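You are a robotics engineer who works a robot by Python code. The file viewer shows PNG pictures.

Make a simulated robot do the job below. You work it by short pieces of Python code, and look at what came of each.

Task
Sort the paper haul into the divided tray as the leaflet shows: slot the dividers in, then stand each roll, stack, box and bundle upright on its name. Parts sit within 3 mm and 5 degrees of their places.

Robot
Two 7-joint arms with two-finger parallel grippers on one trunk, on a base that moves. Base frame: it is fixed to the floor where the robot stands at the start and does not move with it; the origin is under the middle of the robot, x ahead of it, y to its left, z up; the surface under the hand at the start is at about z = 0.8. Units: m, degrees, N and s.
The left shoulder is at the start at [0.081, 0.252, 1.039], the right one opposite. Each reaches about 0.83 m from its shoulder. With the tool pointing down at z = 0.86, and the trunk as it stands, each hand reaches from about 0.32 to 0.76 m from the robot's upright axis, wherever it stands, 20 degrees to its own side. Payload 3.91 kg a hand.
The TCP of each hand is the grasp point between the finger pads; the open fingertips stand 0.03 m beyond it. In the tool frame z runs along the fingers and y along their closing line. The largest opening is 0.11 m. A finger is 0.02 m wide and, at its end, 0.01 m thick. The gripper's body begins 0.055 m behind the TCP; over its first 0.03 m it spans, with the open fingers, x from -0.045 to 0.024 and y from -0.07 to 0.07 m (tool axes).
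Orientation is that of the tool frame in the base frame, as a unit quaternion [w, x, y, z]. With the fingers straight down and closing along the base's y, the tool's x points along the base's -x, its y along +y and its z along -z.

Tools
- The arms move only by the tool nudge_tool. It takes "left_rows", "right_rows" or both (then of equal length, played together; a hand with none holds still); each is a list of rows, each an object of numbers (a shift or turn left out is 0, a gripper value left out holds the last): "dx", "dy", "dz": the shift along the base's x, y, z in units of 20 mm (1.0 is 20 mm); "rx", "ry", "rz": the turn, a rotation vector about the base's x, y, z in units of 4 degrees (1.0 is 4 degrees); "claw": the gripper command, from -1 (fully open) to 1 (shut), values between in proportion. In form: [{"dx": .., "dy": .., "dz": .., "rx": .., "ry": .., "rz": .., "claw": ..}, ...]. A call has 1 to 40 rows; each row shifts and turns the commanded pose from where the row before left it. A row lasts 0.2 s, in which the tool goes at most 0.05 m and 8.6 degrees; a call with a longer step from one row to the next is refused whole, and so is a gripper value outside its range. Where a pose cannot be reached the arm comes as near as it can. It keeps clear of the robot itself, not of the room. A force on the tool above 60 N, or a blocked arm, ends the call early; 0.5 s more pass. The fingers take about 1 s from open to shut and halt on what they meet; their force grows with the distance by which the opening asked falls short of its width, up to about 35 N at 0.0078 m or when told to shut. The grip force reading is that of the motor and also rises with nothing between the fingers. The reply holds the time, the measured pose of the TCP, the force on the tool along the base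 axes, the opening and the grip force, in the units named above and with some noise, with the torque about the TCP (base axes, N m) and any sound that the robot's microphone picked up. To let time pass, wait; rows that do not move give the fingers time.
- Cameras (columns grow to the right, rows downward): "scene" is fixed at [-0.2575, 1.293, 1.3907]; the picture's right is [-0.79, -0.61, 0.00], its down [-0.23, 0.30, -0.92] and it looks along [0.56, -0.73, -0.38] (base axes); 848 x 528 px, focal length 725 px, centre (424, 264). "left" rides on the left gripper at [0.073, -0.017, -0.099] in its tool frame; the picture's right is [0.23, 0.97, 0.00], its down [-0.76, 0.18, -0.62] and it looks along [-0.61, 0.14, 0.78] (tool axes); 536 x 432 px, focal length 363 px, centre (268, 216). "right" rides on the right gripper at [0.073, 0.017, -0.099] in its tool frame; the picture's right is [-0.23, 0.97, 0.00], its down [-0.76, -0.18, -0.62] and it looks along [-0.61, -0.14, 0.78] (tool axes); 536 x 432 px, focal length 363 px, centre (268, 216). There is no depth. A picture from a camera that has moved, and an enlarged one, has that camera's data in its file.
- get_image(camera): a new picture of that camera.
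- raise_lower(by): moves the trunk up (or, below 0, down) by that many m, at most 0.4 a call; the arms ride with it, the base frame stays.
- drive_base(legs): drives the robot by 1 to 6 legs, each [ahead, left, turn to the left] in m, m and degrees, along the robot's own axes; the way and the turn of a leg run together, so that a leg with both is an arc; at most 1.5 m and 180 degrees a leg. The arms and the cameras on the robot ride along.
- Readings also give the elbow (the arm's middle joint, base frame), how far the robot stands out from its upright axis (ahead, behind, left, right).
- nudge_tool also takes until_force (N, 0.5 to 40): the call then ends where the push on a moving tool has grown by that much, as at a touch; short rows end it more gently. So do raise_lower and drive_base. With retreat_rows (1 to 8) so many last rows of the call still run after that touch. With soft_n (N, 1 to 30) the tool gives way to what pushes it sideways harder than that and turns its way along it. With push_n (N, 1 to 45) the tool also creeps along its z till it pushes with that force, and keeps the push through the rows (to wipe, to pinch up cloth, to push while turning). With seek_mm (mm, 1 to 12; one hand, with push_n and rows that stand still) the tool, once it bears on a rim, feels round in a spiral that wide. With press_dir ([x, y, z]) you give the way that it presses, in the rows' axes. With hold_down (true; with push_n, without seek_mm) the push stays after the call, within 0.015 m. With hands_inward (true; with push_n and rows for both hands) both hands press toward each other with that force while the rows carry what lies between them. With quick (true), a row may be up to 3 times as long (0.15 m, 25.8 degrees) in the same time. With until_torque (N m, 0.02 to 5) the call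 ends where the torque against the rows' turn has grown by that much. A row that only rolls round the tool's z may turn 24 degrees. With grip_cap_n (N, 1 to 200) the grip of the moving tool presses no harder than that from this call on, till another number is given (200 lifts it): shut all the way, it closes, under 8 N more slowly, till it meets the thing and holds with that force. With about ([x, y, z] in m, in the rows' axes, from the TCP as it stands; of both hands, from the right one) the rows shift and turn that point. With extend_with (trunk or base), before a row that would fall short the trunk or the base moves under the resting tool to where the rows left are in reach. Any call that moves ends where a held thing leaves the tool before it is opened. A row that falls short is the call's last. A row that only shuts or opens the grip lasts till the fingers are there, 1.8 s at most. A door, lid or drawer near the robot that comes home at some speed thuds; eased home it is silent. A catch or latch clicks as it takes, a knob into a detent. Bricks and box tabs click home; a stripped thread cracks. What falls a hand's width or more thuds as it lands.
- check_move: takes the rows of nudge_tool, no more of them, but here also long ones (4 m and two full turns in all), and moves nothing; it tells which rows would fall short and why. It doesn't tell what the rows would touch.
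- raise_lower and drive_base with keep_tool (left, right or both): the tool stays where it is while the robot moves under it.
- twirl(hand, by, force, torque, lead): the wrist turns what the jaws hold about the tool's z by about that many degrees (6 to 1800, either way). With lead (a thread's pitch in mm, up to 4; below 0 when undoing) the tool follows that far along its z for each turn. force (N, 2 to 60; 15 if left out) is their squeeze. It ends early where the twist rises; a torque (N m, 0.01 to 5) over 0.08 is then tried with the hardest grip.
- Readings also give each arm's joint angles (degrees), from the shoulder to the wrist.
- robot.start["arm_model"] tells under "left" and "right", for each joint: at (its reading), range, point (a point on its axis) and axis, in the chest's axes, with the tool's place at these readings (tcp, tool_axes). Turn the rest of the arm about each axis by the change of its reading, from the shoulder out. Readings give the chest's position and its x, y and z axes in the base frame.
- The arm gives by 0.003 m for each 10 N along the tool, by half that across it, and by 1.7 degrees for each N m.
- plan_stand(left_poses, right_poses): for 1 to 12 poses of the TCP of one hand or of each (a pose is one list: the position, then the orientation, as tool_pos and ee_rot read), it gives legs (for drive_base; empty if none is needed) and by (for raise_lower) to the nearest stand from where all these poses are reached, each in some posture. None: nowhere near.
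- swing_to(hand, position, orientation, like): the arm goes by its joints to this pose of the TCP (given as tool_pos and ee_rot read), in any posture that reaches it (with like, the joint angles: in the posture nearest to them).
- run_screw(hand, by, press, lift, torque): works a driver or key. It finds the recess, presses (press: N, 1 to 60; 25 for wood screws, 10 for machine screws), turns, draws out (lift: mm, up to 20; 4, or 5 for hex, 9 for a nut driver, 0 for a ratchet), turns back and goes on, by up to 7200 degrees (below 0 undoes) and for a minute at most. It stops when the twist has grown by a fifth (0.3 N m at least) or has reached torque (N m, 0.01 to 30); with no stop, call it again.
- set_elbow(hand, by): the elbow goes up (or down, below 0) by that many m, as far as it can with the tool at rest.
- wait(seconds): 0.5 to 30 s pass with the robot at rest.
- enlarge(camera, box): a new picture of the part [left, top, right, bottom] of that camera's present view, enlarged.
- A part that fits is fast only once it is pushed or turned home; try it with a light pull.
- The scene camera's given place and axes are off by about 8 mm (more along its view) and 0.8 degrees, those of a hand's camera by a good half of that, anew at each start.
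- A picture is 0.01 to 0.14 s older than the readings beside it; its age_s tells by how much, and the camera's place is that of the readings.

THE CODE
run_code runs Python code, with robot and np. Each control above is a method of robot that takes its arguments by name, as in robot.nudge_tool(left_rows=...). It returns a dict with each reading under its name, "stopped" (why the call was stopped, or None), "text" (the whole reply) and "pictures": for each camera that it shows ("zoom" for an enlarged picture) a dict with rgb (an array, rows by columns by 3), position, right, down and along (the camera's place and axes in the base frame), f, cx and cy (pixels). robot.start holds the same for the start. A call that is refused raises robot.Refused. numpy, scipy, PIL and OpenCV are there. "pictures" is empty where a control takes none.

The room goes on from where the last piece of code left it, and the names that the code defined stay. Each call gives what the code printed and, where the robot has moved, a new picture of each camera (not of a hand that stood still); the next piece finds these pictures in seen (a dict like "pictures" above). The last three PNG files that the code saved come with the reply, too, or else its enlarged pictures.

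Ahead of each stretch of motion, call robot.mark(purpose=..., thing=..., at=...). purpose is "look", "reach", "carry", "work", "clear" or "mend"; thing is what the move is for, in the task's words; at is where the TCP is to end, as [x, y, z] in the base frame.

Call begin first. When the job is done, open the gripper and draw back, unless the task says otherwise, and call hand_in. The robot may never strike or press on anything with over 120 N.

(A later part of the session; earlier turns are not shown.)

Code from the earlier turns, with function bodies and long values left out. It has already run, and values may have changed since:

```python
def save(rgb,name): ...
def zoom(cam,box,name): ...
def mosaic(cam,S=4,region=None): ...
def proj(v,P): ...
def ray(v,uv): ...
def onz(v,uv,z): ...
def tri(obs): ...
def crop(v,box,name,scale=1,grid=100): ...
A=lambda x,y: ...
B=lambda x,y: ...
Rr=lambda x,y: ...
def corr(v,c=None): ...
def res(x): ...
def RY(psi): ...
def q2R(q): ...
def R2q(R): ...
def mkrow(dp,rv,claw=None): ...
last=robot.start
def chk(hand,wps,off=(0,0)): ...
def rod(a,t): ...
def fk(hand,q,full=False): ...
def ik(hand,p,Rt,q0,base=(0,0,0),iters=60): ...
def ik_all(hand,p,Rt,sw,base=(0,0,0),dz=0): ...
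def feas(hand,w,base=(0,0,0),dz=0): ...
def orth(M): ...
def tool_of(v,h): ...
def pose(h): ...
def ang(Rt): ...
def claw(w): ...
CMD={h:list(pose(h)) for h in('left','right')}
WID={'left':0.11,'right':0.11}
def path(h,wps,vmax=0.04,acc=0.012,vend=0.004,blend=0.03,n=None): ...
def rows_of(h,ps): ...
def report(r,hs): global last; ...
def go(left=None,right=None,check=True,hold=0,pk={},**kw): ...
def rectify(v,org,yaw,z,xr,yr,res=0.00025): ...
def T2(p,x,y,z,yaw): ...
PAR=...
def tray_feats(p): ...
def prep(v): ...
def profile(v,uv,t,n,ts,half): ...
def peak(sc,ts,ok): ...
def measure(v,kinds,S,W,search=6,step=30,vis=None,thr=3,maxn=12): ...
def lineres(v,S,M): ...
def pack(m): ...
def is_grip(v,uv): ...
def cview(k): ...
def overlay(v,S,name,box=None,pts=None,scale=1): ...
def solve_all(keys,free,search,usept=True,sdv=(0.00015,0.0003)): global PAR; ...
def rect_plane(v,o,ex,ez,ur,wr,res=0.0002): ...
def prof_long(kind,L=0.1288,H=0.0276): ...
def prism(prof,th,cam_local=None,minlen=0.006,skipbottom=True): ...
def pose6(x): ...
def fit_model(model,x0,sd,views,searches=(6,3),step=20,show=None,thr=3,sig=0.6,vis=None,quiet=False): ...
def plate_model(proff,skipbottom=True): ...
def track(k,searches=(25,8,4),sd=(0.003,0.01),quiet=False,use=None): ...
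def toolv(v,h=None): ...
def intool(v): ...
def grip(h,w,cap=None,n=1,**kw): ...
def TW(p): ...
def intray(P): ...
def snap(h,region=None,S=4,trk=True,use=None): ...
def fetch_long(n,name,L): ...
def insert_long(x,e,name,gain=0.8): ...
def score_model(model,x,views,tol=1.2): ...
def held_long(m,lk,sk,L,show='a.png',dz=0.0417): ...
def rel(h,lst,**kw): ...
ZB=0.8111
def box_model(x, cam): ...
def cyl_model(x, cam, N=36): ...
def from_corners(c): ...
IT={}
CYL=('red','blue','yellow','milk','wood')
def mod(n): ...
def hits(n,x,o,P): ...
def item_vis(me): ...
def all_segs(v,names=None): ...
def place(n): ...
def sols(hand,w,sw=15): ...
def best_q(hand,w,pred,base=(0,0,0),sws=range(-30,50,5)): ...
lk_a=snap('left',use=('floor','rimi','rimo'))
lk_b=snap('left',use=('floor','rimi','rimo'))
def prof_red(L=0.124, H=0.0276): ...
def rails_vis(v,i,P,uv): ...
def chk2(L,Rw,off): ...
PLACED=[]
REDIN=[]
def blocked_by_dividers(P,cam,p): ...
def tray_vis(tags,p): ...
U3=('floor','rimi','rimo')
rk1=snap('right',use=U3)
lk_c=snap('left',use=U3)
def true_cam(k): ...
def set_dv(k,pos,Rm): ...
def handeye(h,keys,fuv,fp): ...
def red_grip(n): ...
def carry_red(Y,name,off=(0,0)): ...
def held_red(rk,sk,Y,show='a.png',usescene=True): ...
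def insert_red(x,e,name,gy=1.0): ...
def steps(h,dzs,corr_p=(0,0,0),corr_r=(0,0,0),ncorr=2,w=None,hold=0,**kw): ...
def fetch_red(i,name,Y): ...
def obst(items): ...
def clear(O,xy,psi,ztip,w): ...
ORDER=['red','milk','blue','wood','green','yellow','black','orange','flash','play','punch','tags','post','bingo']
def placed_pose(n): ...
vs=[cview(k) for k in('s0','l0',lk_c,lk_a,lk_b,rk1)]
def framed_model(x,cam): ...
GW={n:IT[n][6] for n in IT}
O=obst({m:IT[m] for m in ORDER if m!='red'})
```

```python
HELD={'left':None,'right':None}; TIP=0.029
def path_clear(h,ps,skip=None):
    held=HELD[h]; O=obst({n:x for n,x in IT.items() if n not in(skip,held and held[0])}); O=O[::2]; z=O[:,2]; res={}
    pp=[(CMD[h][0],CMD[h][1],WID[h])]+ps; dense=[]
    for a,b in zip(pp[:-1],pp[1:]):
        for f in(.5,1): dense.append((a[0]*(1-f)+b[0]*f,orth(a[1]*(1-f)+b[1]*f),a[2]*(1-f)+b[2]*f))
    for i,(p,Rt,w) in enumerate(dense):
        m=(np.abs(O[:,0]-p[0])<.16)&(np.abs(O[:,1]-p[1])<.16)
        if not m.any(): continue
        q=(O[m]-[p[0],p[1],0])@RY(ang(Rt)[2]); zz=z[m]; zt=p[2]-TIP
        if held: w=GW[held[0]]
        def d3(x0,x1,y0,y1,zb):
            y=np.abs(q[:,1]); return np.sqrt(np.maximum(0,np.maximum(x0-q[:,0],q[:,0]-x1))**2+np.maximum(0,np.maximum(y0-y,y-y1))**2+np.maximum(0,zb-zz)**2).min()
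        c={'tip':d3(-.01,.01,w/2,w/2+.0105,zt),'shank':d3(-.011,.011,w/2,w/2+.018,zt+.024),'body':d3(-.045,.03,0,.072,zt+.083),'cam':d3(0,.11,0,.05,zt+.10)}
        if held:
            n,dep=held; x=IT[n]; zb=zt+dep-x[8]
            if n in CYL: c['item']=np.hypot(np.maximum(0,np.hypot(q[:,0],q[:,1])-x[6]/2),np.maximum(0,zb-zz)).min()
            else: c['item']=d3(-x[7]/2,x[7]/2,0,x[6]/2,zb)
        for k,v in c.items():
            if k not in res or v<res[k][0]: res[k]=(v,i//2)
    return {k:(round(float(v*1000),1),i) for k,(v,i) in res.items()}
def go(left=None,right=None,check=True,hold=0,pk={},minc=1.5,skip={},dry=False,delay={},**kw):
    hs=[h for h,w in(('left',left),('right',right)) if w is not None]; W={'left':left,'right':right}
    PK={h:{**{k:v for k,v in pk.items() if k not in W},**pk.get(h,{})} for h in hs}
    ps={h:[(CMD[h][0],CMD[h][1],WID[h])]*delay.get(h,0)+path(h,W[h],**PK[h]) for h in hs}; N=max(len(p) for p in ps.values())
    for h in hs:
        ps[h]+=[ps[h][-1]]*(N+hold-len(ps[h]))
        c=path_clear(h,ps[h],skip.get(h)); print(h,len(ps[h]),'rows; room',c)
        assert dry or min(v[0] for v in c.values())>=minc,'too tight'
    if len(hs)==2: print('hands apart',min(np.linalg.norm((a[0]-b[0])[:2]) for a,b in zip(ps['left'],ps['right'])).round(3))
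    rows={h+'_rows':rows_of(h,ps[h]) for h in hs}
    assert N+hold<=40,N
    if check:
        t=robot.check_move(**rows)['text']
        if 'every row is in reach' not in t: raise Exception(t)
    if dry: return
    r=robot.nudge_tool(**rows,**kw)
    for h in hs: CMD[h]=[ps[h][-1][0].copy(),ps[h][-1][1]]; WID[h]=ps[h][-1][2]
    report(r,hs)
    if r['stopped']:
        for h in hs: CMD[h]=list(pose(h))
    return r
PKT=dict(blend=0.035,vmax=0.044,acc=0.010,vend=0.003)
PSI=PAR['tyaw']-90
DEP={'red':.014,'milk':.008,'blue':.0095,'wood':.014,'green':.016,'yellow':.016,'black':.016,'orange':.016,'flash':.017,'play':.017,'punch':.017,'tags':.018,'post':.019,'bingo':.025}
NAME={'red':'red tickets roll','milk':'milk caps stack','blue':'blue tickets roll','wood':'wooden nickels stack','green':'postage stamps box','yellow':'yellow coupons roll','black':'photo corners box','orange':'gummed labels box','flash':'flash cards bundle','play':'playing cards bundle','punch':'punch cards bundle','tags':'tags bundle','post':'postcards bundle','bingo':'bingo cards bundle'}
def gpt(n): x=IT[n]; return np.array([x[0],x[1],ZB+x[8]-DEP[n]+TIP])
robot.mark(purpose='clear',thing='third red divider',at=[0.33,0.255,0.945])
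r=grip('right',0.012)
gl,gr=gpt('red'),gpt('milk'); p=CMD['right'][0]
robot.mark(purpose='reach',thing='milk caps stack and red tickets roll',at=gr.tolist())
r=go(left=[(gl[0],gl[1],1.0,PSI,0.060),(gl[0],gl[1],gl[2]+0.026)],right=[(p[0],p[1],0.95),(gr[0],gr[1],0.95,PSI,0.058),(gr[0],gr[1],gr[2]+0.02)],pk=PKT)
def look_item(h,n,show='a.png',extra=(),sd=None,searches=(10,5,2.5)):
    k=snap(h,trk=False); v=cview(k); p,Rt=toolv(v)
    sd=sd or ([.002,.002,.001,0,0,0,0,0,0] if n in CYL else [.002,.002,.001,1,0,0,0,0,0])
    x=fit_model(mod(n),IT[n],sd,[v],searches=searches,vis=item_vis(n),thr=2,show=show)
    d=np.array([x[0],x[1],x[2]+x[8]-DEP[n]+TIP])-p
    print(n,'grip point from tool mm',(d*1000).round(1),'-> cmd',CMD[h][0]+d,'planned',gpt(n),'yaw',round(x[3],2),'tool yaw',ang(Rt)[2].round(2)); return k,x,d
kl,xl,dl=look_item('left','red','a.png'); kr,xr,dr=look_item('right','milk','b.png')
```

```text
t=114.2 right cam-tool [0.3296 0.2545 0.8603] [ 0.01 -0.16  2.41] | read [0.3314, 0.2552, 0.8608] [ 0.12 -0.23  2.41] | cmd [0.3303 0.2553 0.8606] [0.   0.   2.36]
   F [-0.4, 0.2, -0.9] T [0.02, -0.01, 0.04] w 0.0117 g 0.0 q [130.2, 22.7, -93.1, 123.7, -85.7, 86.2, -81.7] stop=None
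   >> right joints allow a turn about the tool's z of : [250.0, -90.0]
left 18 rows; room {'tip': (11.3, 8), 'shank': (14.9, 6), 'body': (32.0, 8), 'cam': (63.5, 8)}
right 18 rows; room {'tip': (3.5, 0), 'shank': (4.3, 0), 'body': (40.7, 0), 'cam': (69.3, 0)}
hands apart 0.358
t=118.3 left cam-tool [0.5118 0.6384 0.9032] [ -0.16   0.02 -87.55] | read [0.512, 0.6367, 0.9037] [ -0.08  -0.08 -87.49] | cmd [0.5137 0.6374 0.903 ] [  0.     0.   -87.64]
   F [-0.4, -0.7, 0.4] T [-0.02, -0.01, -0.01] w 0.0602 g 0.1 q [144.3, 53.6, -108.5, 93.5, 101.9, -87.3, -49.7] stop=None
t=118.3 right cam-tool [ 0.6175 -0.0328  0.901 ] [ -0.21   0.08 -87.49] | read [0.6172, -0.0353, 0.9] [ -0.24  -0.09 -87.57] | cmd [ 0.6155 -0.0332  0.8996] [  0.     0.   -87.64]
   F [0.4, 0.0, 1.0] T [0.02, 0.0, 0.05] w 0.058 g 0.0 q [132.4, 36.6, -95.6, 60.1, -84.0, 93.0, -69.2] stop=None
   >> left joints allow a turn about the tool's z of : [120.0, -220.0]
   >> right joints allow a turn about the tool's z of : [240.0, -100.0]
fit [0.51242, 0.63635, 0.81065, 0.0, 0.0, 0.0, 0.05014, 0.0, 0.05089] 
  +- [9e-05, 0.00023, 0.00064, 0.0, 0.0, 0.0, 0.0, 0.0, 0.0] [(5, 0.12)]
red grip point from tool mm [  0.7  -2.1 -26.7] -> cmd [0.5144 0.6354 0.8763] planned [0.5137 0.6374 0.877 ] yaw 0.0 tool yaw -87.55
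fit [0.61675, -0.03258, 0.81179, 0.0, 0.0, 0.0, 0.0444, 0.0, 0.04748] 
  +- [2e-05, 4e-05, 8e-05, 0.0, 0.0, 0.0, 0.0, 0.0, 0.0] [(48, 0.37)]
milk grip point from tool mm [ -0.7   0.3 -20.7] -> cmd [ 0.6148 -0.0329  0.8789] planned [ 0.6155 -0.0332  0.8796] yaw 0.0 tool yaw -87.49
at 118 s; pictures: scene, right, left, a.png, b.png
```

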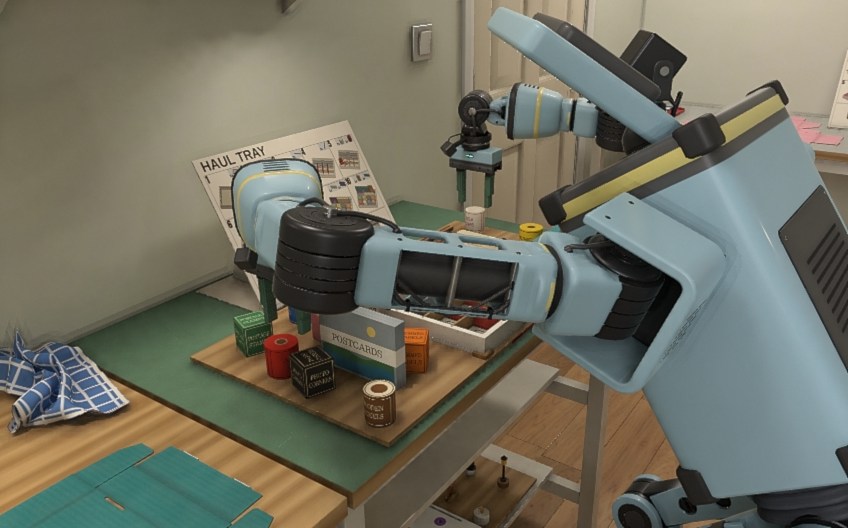

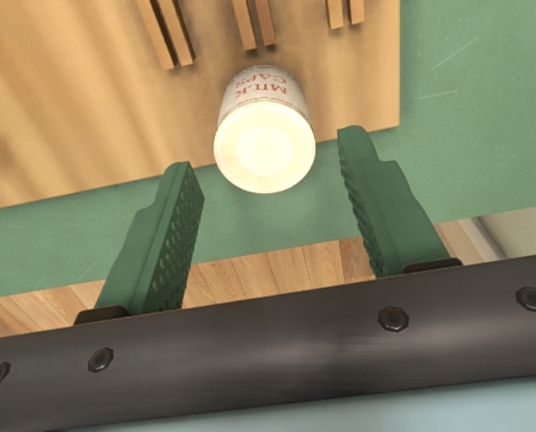

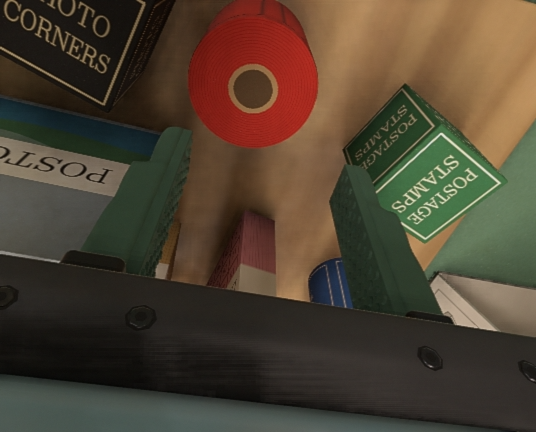

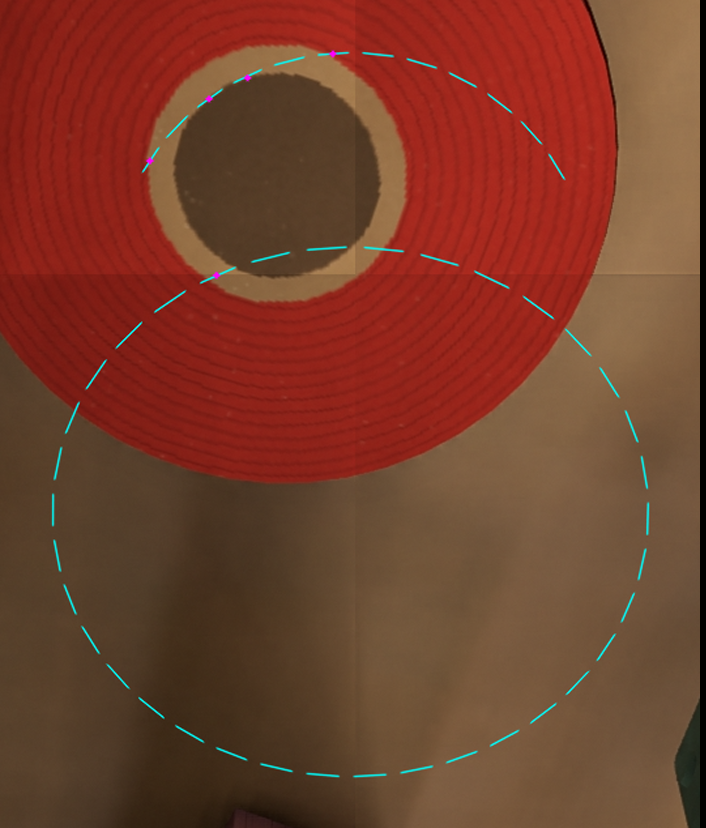

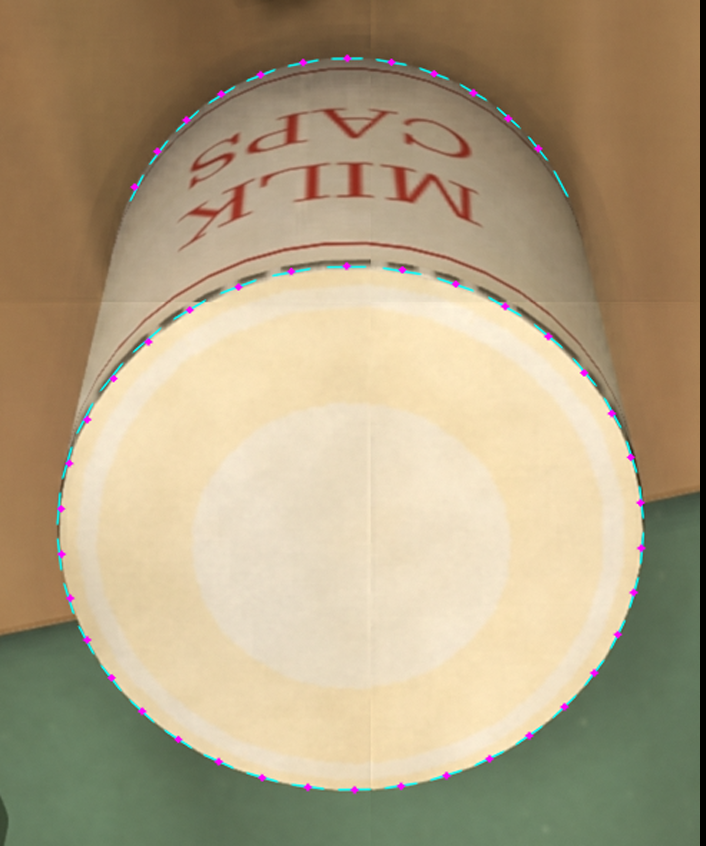

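```python
sk=snap('scene',[185,110,640,460])
overlay(cview(sk),all_segs(cview(sk)),'a.png',(850,600,2300,1800))
overlay(cview(kl),all_segs(cview(kl)),'b.png',(0,0,2144,1300),None,0.75)
print(r['text'])
```

```text
t: 118.3
left_tool_pos: [0.512, 0.6367, 0.9037]
left_ee_rot: [0.001, 0.691, 0.722, 0.0]
left_wrist_force: [-0.4, -0.7, 0.4]
left_torque: [-0.02, -0.01, -0.01]
left_width: 0.0602
left_grasp_force: 0.1
left_joint angles: [144.3, 53.6, -108.5, 93.5, 101.9, -87.3, -49.7]
left_elbow: [0.2499, 0.8036, 1.0999]
right_tool_pos: [0.6172, -0.0353, 0.9]
right_ee_rot: [0.002, 0.692, 0.722, -0.001]
right_wrist_force: [0.4, 0.0, 1.0]
right_torque: [0.02, 0.0, 0.05]
right_width: 0.058
right_grasp_force: 0.0
right_joint angles: [132.4, 36.6, -95.6, 60.1, -84.0, 93.0, -69.2]
right_elbow: [0.3222, -0.1275, 1.0739]
left joints allow a turn about the tool's z of: [120.0, -220.0]
right joints allow a turn about the tool's z of: [240.0, -100.0]
trunk travel left (down, up): [-0.296, 0.218]
robot x, y, heading: [-0.0393, 0.3036, 0.1]
stands out: [0.714, 0.316, 0.578, 0.493]
chest position: [0.0258, 0.2994, 1.0445]
chest axes: [[0.8297, 0.0, -0.5583], [0.0, 1.0, 0.0], [0.5583, 0.0, 0.8297]]
at 118 s; pictures: a.png, b.png
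```

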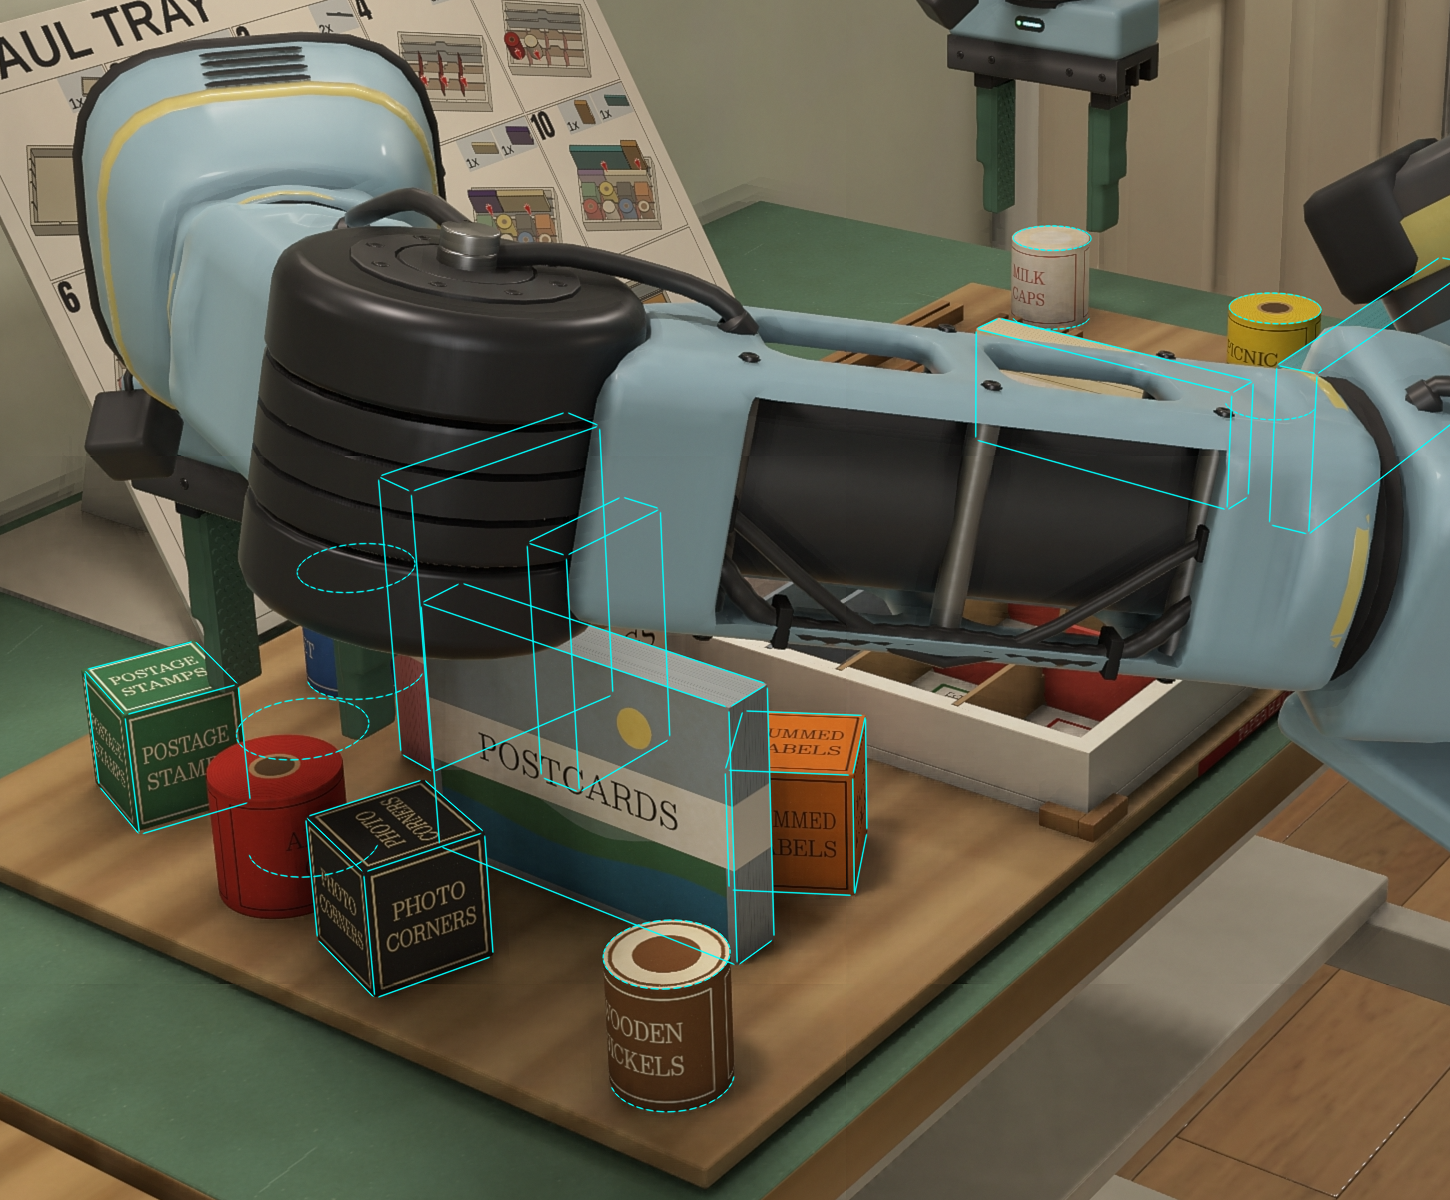

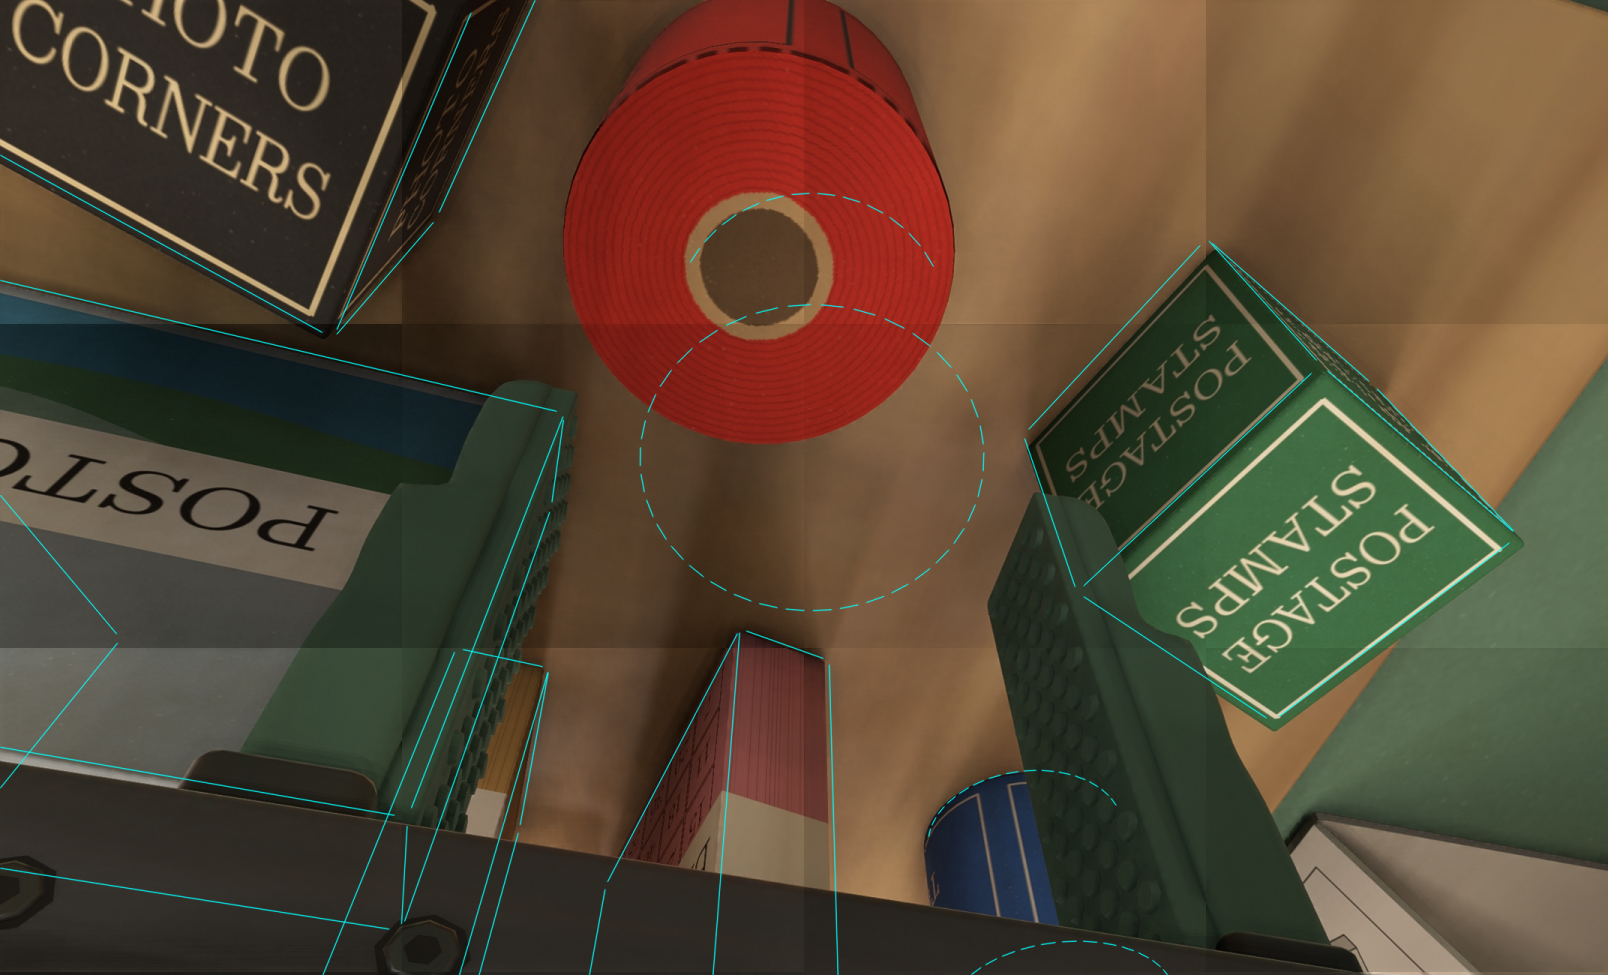

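```python
v=cview(kl); c=onz(v,(759/.75,266/.75),ZB+.0509); IT['red'][:2]=c[:2]; print(c)
x=fit_model(cyl_model,IT['red'],[.002,.002,.001,0,0,0,0,0,0],[v],searches=(10,5,2.5),vis=item_vis('red'),thr=2,show='a.png')
xs=fit_model(cyl_model,x,[.002,.002,0,0,0,0,0,0,0],[cview(sk)],searches=(5,2.5),vis=item_vis('red'),thr=2)
IT['red'][:2]=xs[:2]; p,Rt=toolv(v); dl=np.array([x[0],x[1],x[2]+x[8]-DEP['red']+TIP])-p; print(dl,CMD['left'][0]+dl,gpt('red'))
gl=(CMD['left'][0]+dl+gpt('red'))/2; gr=(CMD['right'][0]+dr)*0.7+gpt('milk')*0.3
go(left=[(gl[0],gl[1],0.903),(*gl,)],right=[(*gr,)],pk=dict(blend=0.008,vmax=0.015,acc=0.006,vend=0.003),dry=True)
```

```text
[0.4987 0.6646 0.862 ]
fit [0.49885, 0.66433, 0.81152, 0.0, 0.0, 0.0, 0.05014, 0.0, 0.05089] 
  +- [2e-05, 2e-05, 6e-05, 0.0, 0.0, 0.0, 0.0, 0.0, 0.0] [(39, 0.18)]
fit [0.49906, 0.66525, 0.81152, 0.0, 0.0, 0.0, 0.05014, 0.0, 0.05089] 
  +- [9e-05, 8e-05, 0.0, 0.0, 0.0, 0.0, 0.0, 0.0, 0.0] [(45, 0.22)]
[-0.0129  0.0259 -0.0258] [0.5008 0.6633 0.8772] [0.4991 0.6652 0.877 ]
left 6 rows; room {'tip': (2.1, 3), 'shank': (9.3, 5), 'body': (16.8, 5), 'cam': (61.9, 5)}
right 6 rows; room {'tip': (7.9, 1), 'shank': (17.5, 3), 'body': (74.5, 3), 'cam': (91.5, 3)}
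hands apart 0.684
at 118 s; pictures: scene, a.png
```

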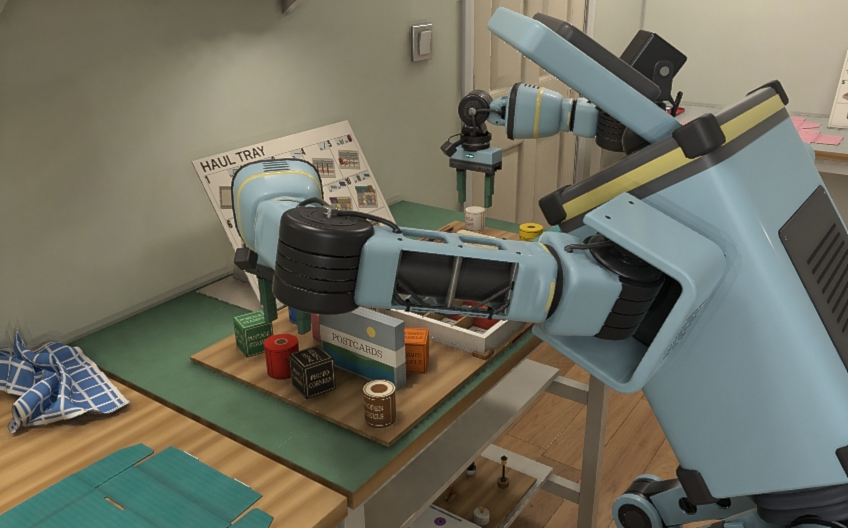

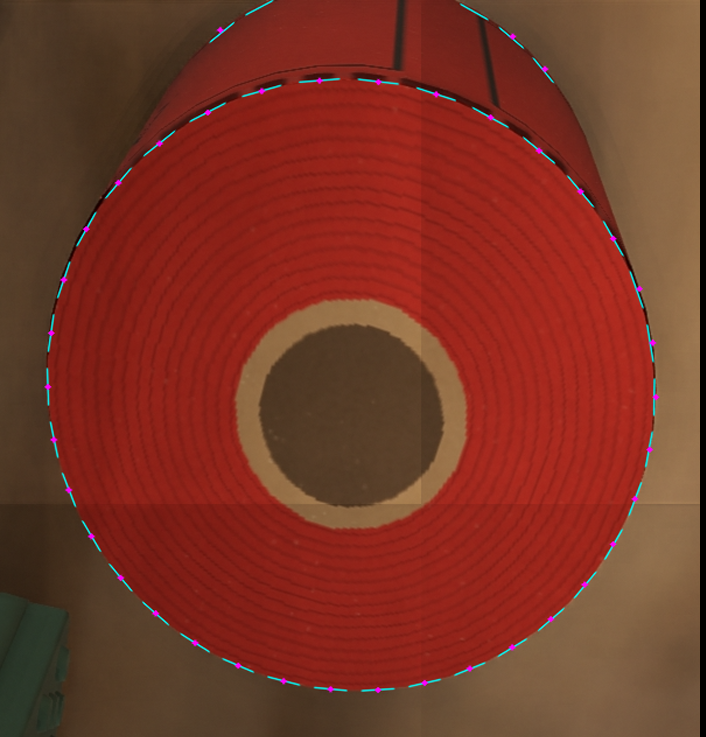

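```python
O=obst({m:IT[m] for m in ORDER if m!='red'})
sc={p:clear(O,IT['red'][:2],p,ZB+.051-.014,0.061)[0] for p in range(-130,-10,10)}; print(sc)
psi=max((p for p in sc if min(sc[p])>=7),key=lambda p:-abs(p+87.6)); print(psi)
robot.mark(purpose='reach',thing='red tickets roll and milk caps stack',at=gl.tolist())
r=go(left=[(gl[0],gl[1],0.903,psi,0.061),(*gl,)],right=[(*gr,)],pk=dict(blend=0.008,vmax=0.025,acc=0.007,vend=0.003),minc=3)
```

```text
{-130: [0.7, 50.9, 17.0, 999], -120: [0.3, 56.6, 24.7, 999], -110: [1.1, 55.7, 35.3, 999], -100: [0.4, 50.1, 46.5, 999], -90: [0.3, 44.6, 51.8, 999], -80: [1.6, 36.7, 53.5, 999], -70: [4.0, 28.9, 52.2, 999], -60: [7.6, 22.0, 48.0, 999], -50: [12.2, 16.0, 40.9, 999], -40: [17.8, 11.9, 31.3, 999], -30: [20.4, 12.9, 19.5, 999], -20: [20.3, 12.8, 13.8, 999]}
-60
left 11 rows; room {'tip': (5.8, 8), 'shank': (9.8, 10), 'body': (15.1, 10), 'cam': (43.8, 10)}
right 11 rows; room {'tip': (7.9, 1), 'shank': (17.5, 3), 'body': (74.5, 3), 'cam': (91.5, 3)}
hands apart 0.679
t=120.8 left cam-tool [0.4982 0.6643 0.8775] [ -0.15  -0.11 -60.04] | read [0.4987, 0.6637, 0.8766] [ -0.11  -0.2  -60.  ] | cmd [0.4999 0.6643 0.8771] [  0.   0. -60.]
   F [0.6, 0.2, 0.6] T [-0.02, -0.03, -0.03] w 0.0602 g 0.1 q [144.3, 58.0, -112.5, 96.4, 100.1, -83.8, -24.3] stop=None
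t=120.8 right cam-tool [ 0.6166 -0.033   0.8792] [ -0.13  -0.08 -87.43] | read [0.6175, -0.034, 0.8802] [ -0.24  -0.09 -87.57] | cmd [ 0.615  -0.033   0.8791] [  0.     0.   -87.64]
   F [0.2, 0.4, 0.3] T [-0.01, 0.02, 0.02] w 0.058 g 0.0 q [130.2, 37.1, -95.9, 61.0, -84.7, 90.8, -68.8] stop=None
   >> left joints allow a turn about the tool's z of : [140.0, -200.0]
   >> right joints allow a turn about the tool's z of : [240.0, -100.0]
at 121 s; pictures: scene, right, left
```

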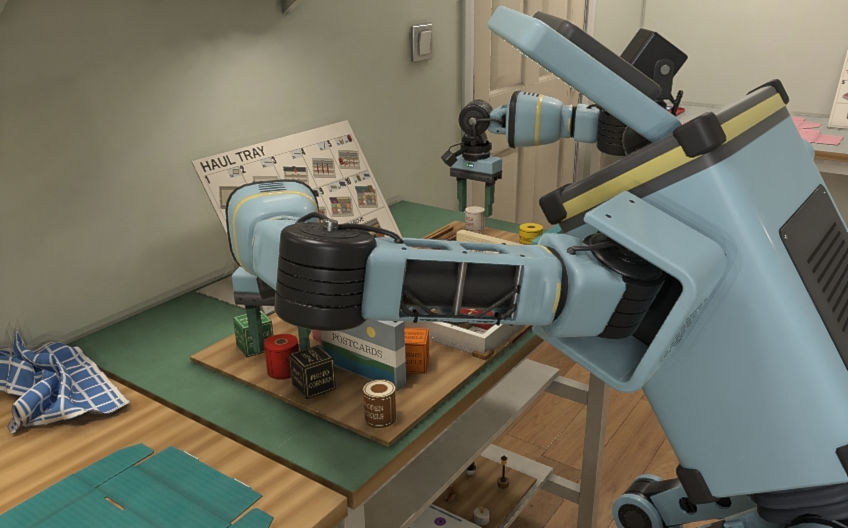

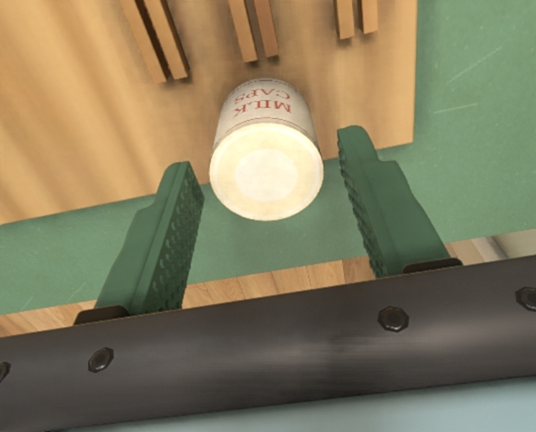

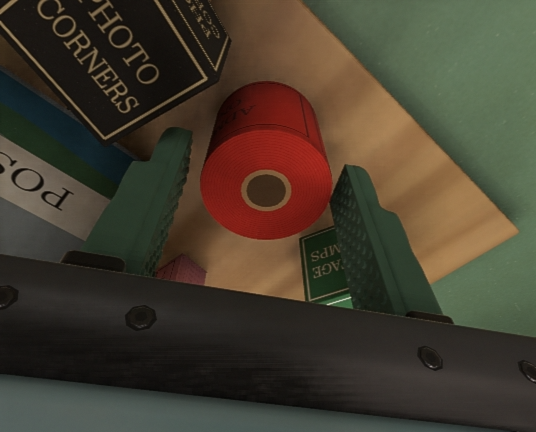

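```python
def take(h,n,cap=25):
    r=grip(h,0,cap=cap); assert abs(r[h+'_width']-GW[n])<0.004,r[h+'_width']; HELD[h]=(n,DEP[n])
OFF={'left':np.zeros(3),'right':np.zeros(3)}
def hover_pt(h,n,hb): return place(n)+[0,0,hb+IT[n][8]-DEP[n]+TIP]+OFF[h]
def carry_wps(h,n,psi,zl,hb,via=()):
    p=CMD[h][0]; t=hover_pt(h,n,hb)
    return [(p[0],p[1],zl)]+list(via)+[(t[0],t[1],zl,psi),(*t,)]
def hover_fit(h,n,show='a.png',searches=(14,6,2.5),trk=True):
    old=IT.pop(n); p0,Rt0=pose(h); a=ang(Rt0); guess=np.array(old,float).copy()
    guess[:3]=p0+[0,0,-TIP+DEP[n]-old[8]]; guess[3:6]=[0 if n in CYL else a[2]+90,0,0]; IT[n]=guess
    try:
        k=snap(h,use=U3,trk=trk); v=cview(k); p,Rt=toolv(v); a=ang(Rt); guess[:3]=p+Rt@[0,-0.0005 if h=='left' else 0,TIP-DEP[n]+old[8]]
        if n not in CYL: guess[3]=a[2]+90
        sd=[.002,.002,.001,0,.5,.5,0,0,0] if n in CYL else [.002,.002,.001,.5,.5,.5,0,0,0]
        x=fit_model(mod(n),guess,sd,[v],searches=searches,vis=lambda v,i,P,uv:not is_grip(v,uv),thr=2,show=show)
    finally: IT[n]=old
    e=intray(x[:3])-intray(place(n))
    print(n,'bottom off place mm',(e*1000).round(2),'tilt',x[4:6].round(2),'dyaw',round((x[3]-PAR['tyaw']+45)%90-45,2),'in tool',(Rt.T@(x[:3]-p)*1000).round(2),'tool-cmd',((p-CMD[h][0])*1000).round(2),a.round(2))
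    return x,e
robot.mark(purpose='reach',thing=NAME['red'],at=CMD['left'][0].tolist())
take('left','red')
robot.mark(purpose='carry',thing=NAME['red'],at=hover_pt('left','red',0).tolist())
r=go(left=carry_wps('left','red',PSI,1.005,0.044),pk=dict(blend=0.03,vmax=0.038,acc=0.008,vend=0.003))
x,e=hover_fit('left','red')
```

```text
t=121.8 left cam-tool [0.4982 0.6642 0.8767] [  0.02   0.02 -60.14] | read [0.4988, 0.6636, 0.8768] [  0.26  -0.02 -60.  ] | cmd [0.4999 0.6643 0.8771] [  0.   0. -60.]
   F [0.0, 0.6, -0.4] T [0.0, 0.02, -0.02] w 0.0487 g 22.8 q [144.3, 57.8, -112.4, 96.3, 100.1, -84.0, -24.2] stop=None
   >> left joints allow a turn about the tool's z of : [140.0, -200.0]
left 19 rows; room {'tip': (12.3, 0), 'shank': (14.2, 0), 'body': (18.3, 0), 'cam': (46.3, 0), 'item': (6.5, 18)}
t=125.9 left cam-tool [0.3138 0.4133 0.9258] [  0.38  -0.26 -87.8 ] | read [0.315, 0.4103, 0.9274] [  0.25  -0.24 -87.57] | cmd [0.3142 0.4126 0.927 ] [  0.     0.   -87.64]
   F [0.1, -0.8, 0.5] T [0.01, 0.01, 0.01] w 0.0487 g 22.5 q [146.1, 35.0, -95.5, 131.7, 108.4, -83.9, 7.2] stop=None
   >> left joints allow a turn about the tool's z of : [180.0, -170.0]
track l44 90 med 0.09 p80 0.25 d [ 0.13  0.48  0.03 -1.04 -2.18 -1.58] +- [0.15 0.2  0.1  0.71 0.58 0.46]
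fit [0.31345, 0.41235, 0.86216, 0.0, -0.68624, -1.51742, 0.05014, 0.0, 0.05089] 
  +- [5e-05, 4e-05, 6e-05, 0.0, 0.06603, 0.03956, 0.0, 0.0, 0.0] [(40, 0.35)]
red bottom off place mm [-0.74 -0.19 45.04] tilt [-0.69 -1.52] dyaw -2.36 in tool [-0.68 -0.54 64.01] tool-cmd [-0.35  0.17 -0.83] [  0.28  -0.12 -87.8 ]
at 126 s; pictures: scene, left, a.png
```

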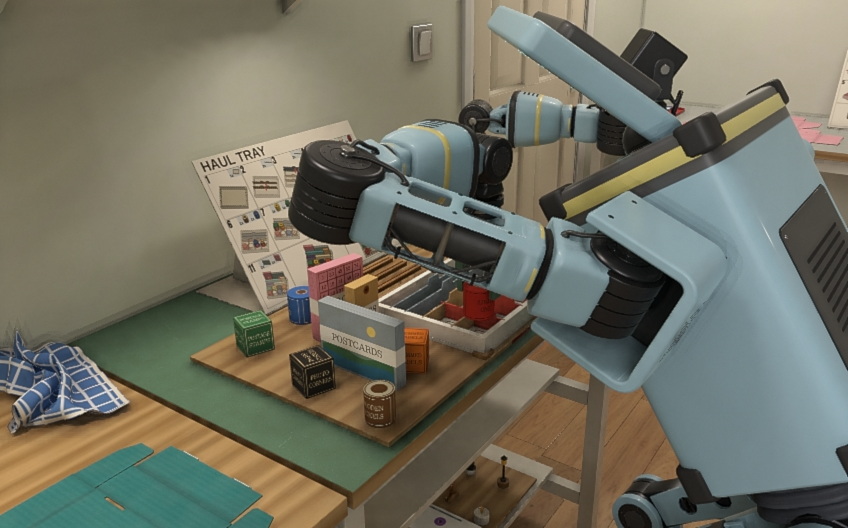

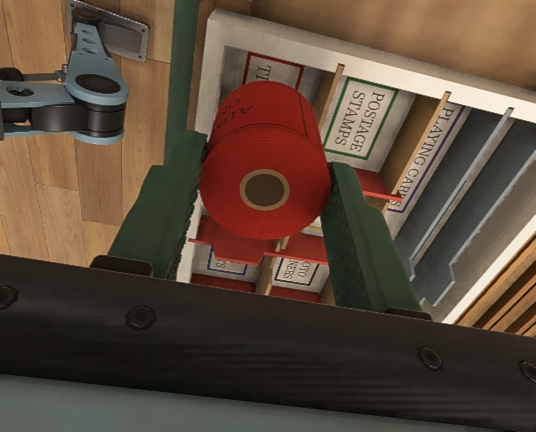

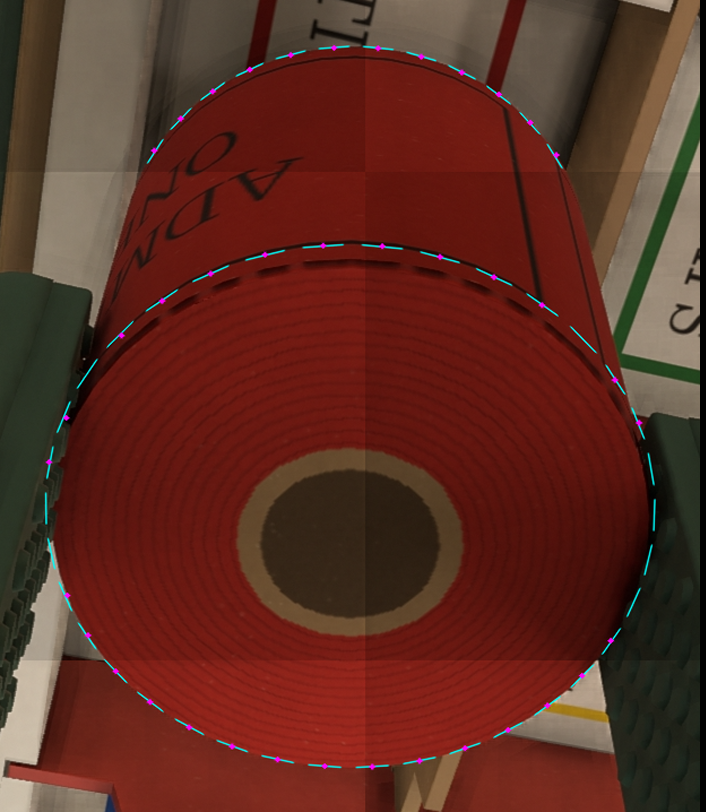

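```python
def lower(h,n,e,hb,dyaw=0,drop=0.0,gain=0.8,uf=4,tilt=(0,0)):
    cp=T2([-e[0]*gain,-e[1]*gain,0],0,0,0,PAR['tyaw']); D=hb-drop+(0.0015 if drop==0 else 0)
    tail=[.003,.002,.0013,.001]; body=D-sum(tail)-.005; k=int(np.ceil(body/.005))
    dz=[.002,.003]+[body/k]*k+tail; z0=last[h+'_tool_pos'][2]
    r=steps(h,[-d for d in dz],cp,(tilt[0],tilt[1],dyaw),ncorr=2,hold=1,until_force=uf)
    print('went down',round(z0-r[h+'_tool_pos'][2],4),'of',round(hb-drop,4)); return r
def release(h,n,also=None,extra=0.005):
    rows={h+'_rows':[{'claw':claw(GW[n]+extra)}]}; WID[h]=GW[n]+extra; kw={}
    if also: rows[also[0]+'_rows']=[{'claw':1.0}]; WID[also[0]]=0; kw=dict(grip_cap_n=25)
    r=robot.nudge_tool(**rows,**kw); report(r,[h]+([also[0]] if also else []))
    HELD[h]=None; IT[n]=placed_pose(n); PLACED.append(n)
    if also:
        assert abs(r[also[0]+'_width']-GW[also[1]])<0.004; HELD[also[0]]=(also[1],DEP[also[1]])
    return r
r=lower('left','red',e,0.0438)
```

```text
t=129.0 left cam-tool [0.3128 0.4139 0.8824] [  0.3   -0.07 -87.81] | read [0.3124, 0.4114, 0.8831] [  0.33  -0.16 -87.57] | cmd [0.3148 0.4127 0.8817] [  0.     0.   -87.64]
   F [0.3, -0.9, 0.1] T [0.0, 0.01, -0.01] w 0.0487 g 22.5 q [141.7, 34.5, -99.9, 133.6, 100.9, -80.6, 9.3] stop=stopped in row 13 (left hand): the force on the tool changed by as much as was asked; the commanded pose now lies on the row's line, as far along as the tool got
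   >> left joints allow a turn about the tool's z of : [180.0, -170.0]
   >> stopped in row 13 (left hand) : the force on the tool changed by as much as was asked; the commanded pose now lies on the row's line, as far along as the tool got
went down 0.0443 of 0.0438
at 129 s; pictures: scene, left
```

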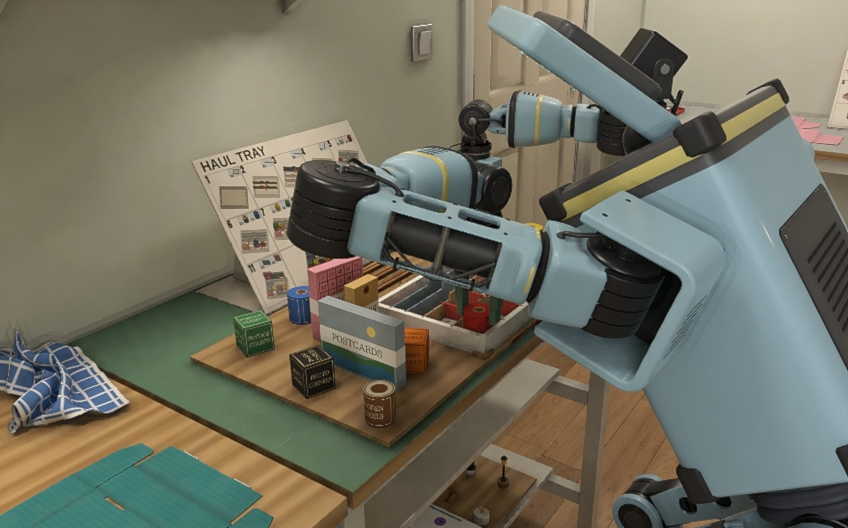

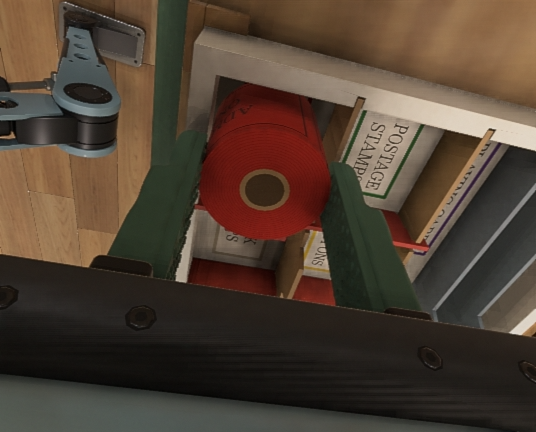

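```python
def core_model(r_in,r_out):
    def m(x,cam):
        out=cyl_model(x,cam); Rm,t=pose6(x)
        if cam is not None:
            cl=Rm.T@(cam-t)
            for i in range(36):
                a=2*np.pi*i/36
                if (cl[0]*np.cos(a)+cl[1]*np.sin(a))>x[6]/2*0.5: out.pop(('t',i),None)
        for nm,rr in(('ci',r_in),('co',r_out)):
            y=np.array(x,float).copy(); y[6]=2*rr
            out.update({(nm,k[1]):s for k,s in cyl_model(y,None,18).items() if k[0]=='t'})
        return out
    return m
v=cview(kl); c=np.array([0.49885,0.66433,0.81152+.0509]); print([np.linalg.norm(onz(v,np.array(u)/.75,c[2])-c) for u in((700,266),(818,266),(685,266),(833,266))])
CORE={'red':(.0075,.0095),'blue':(.0075,.0095),'yellow':(.0075,.0095)}
def mod(n): return core_model(*CORE[n]) if n in CORE else (cyl_model if n in CYL else box_model)
x,e=hover_fit('left','red')
```

```text
[np.float64(0.00767449116515908), np.float64(0.007581447690236874), np.float64(0.009609145484037584), np.float64(0.009515735400582004)]
track l45 58 med 0.11 p80 0.28 d [ 0.03  0.86  0.39 -0.3   0.35  0.32] +- [0.19 0.21 0.12 1.   0.94 0.57]
fit [0.31284, 0.41259, 0.8173, 0.0, -0.24601, 0.64925, 0.05014, 0.0, 0.05089] 
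  +- [5e-05, 6e-05, 7e-05, 0.0, 0.06058, 0.05616, 0.0, 0.0, 0.0] [(61, 0.41)]
red bottom off place mm [-1.34  0.07  0.18] tilt [-0.25  0.65] dyaw -2.36 in tool [-0.76 -0.41 65.38] tool-cmd [-1.65  0.28 -0.09] [  0.29  -0.1  -87.81]
at 129 s; pictures: a.png
```

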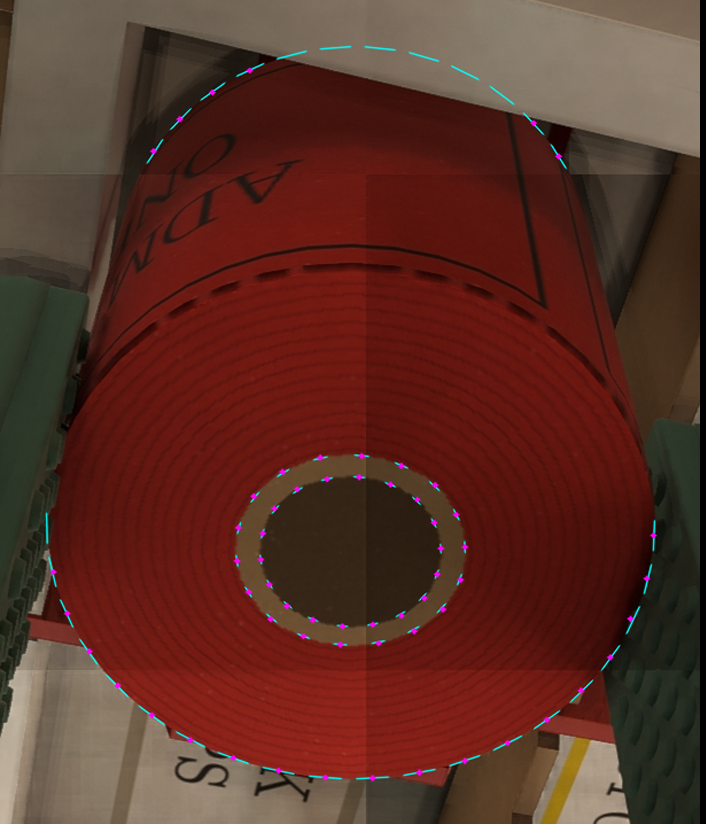

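```python
robot.mark(purpose='clear',thing=NAME['red'],at=[0.315,0.413,0.99])
r=release('left','red',also=('right','milk'))
def reach_wps(h,n,psi,zl,w,above=0.012,via=()):
    p=CMD[h][0]; g=gpt(n); return [(p[0],p[1],zl)]+list(via)+[(g[0],g[1],zl,psi,w),(g[0],g[1],g[2]+DEP[n]+above)]
robot.mark(purpose='carry',thing=NAME['milk'],at=hover_pt('right','milk',0).tolist())
PKC=dict(blend=0.03,vmax=0.036,acc=0.008,vend=0.003)
r=go(left=reach_wps('left','blue',-8,0.995,0.064),right=carry_wps('right','milk',PSI,0.968,0.045),pk={**PKC,'left':dict(vmax=0.04)})
x,e=hover_fit('right','milk','b.png')
kl,xl,dl=look_item('left','blue')
```

```text
t=130.5 left cam-tool [0.3129 0.4139 0.8824] [  0.3   -0.07 -87.82] | read [0.3124, 0.4114, 0.8831] [  0.33  -0.16 -87.57] | cmd [0.3148 0.4127 0.8828] [  0.     0.   -87.64]
   F [0.4, -0.3, 1.2] T [-0.01, -0.01, 0.02] w 0.0556 g 0.1 q [141.7, 34.5, -99.9, 133.6, 100.9, -80.6, 9.3] stop=None
t=130.5 right cam-tool [ 0.6167 -0.0327  0.8794] [ -0.13  -0.11 -87.43] | read [0.6176, -0.0338, 0.8804] [ -0.24  -0.09 -87.57] | cmd [ 0.615  -0.033   0.8791] [  0.     0.   -87.64]
   F [-0.2, -0.4, 0.3] T [-0.04, -0.02, 0.01] w 0.0424 g 20.8 q [130.2, 37.1, -95.9, 61.0, -84.7, 90.7, -68.8] stop=None
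   >> left joints allow a turn about the tool's z of : [180.0, -170.0]
   >> right joints allow a turn about the tool's z of : [240.0, -100.0]
left 22 rows; room {'tip': (3.9, 0), 'shank': (13.6, 0), 'body': (46.6, 20), 'cam': (37.9, 20)}
right 22 rows; room {'tip': (44.5, 21), 'shank': (65.8, 21), 'body': (104.5, 0), 'cam': (98.2, 0), 'item': (6.8, 21)}
hands apart 0.307
t=135.3 left cam-tool [0.6038 0.5222 0.9026] [ 0.09  0.08 -8.01] | read [0.6058, 0.5221, 0.9038] [ 0.    0.   -8.02] | cmd [0.6053 0.5219 0.9028] [ 0.  0. -8.]
   F [1.0, 0.6, 0.4] T [0.03, 0.0, 0.0] w 0.0634 g 0.1 q [137.9, 27.8, -105.9, 66.5, 105.1, -86.7, 28.5] stop=None
t=135.3 right cam-tool [0.3191 0.3496 0.9314] [ -0.16  -0.01 -87.41] | read [0.3187, 0.3489, 0.9296] [ -0.24  -0.09 -87.57] | cmd [0.3168 0.3494 0.9306] [  0.     0.   -87.64]
   F [-0.4, 0.3, -0.4] T [-0.02, 0.03, -0.01] w 0.0424 g 20.9 q [141.3, 5.8, -90.4, 109.4, -73.1, 85.7, 10.4] stop=None
   >> left joints allow a turn about the tool's z of : [200.0, -150.0]
   >> right joints allow a turn about the tool's z of : [170.0, -180.0]
track r46 79 med 0.07 p80 0.12 d [-0.61 -1.    0.4  -1.18  0.75  2.23] +- [0.21 0.21 0.13 0.74 0.77 0.76]
fit [0.31851, 0.3492, 0.86142, 0.0, 0.3455, -1.17257, 0.0444, 0.0, 0.04748] 
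  +- [6e-05, 5e-05, 7e-05, 0.0, 0.07782, 0.04617, 0.0, 0.0, 0.0] [(39, 0.33)]
milk bottom off place mm [ 1.72 -0.3  44.3 ] tilt [ 0.35 -1.17] dyaw -2.36 in tool [-0.59 -0.35 69.14] tool-cmd [ 1.92  0.68 -0.04] [ -0.25  -0.11 -87.49]
fit [0.60424, 0.5223, 0.81231, 0.0, 0.0, 0.0, 0.0502, 0.0, 0.05074] 
  +- [8e-05, 3e-05, 0.00016, 0.0, 0.0, 0.0, 0.0, 0.0, 0.0] [(27, 0.94)]
blue grip point from tool mm [  0.4   0.1 -20.1] -> cmd [0.6057 0.522  0.8828] planned [0.6053 0.5219 0.8813] yaw 0.0 tool yaw -8.01
at 135 s; pictures: scene, right, left, b.png, a.png
```

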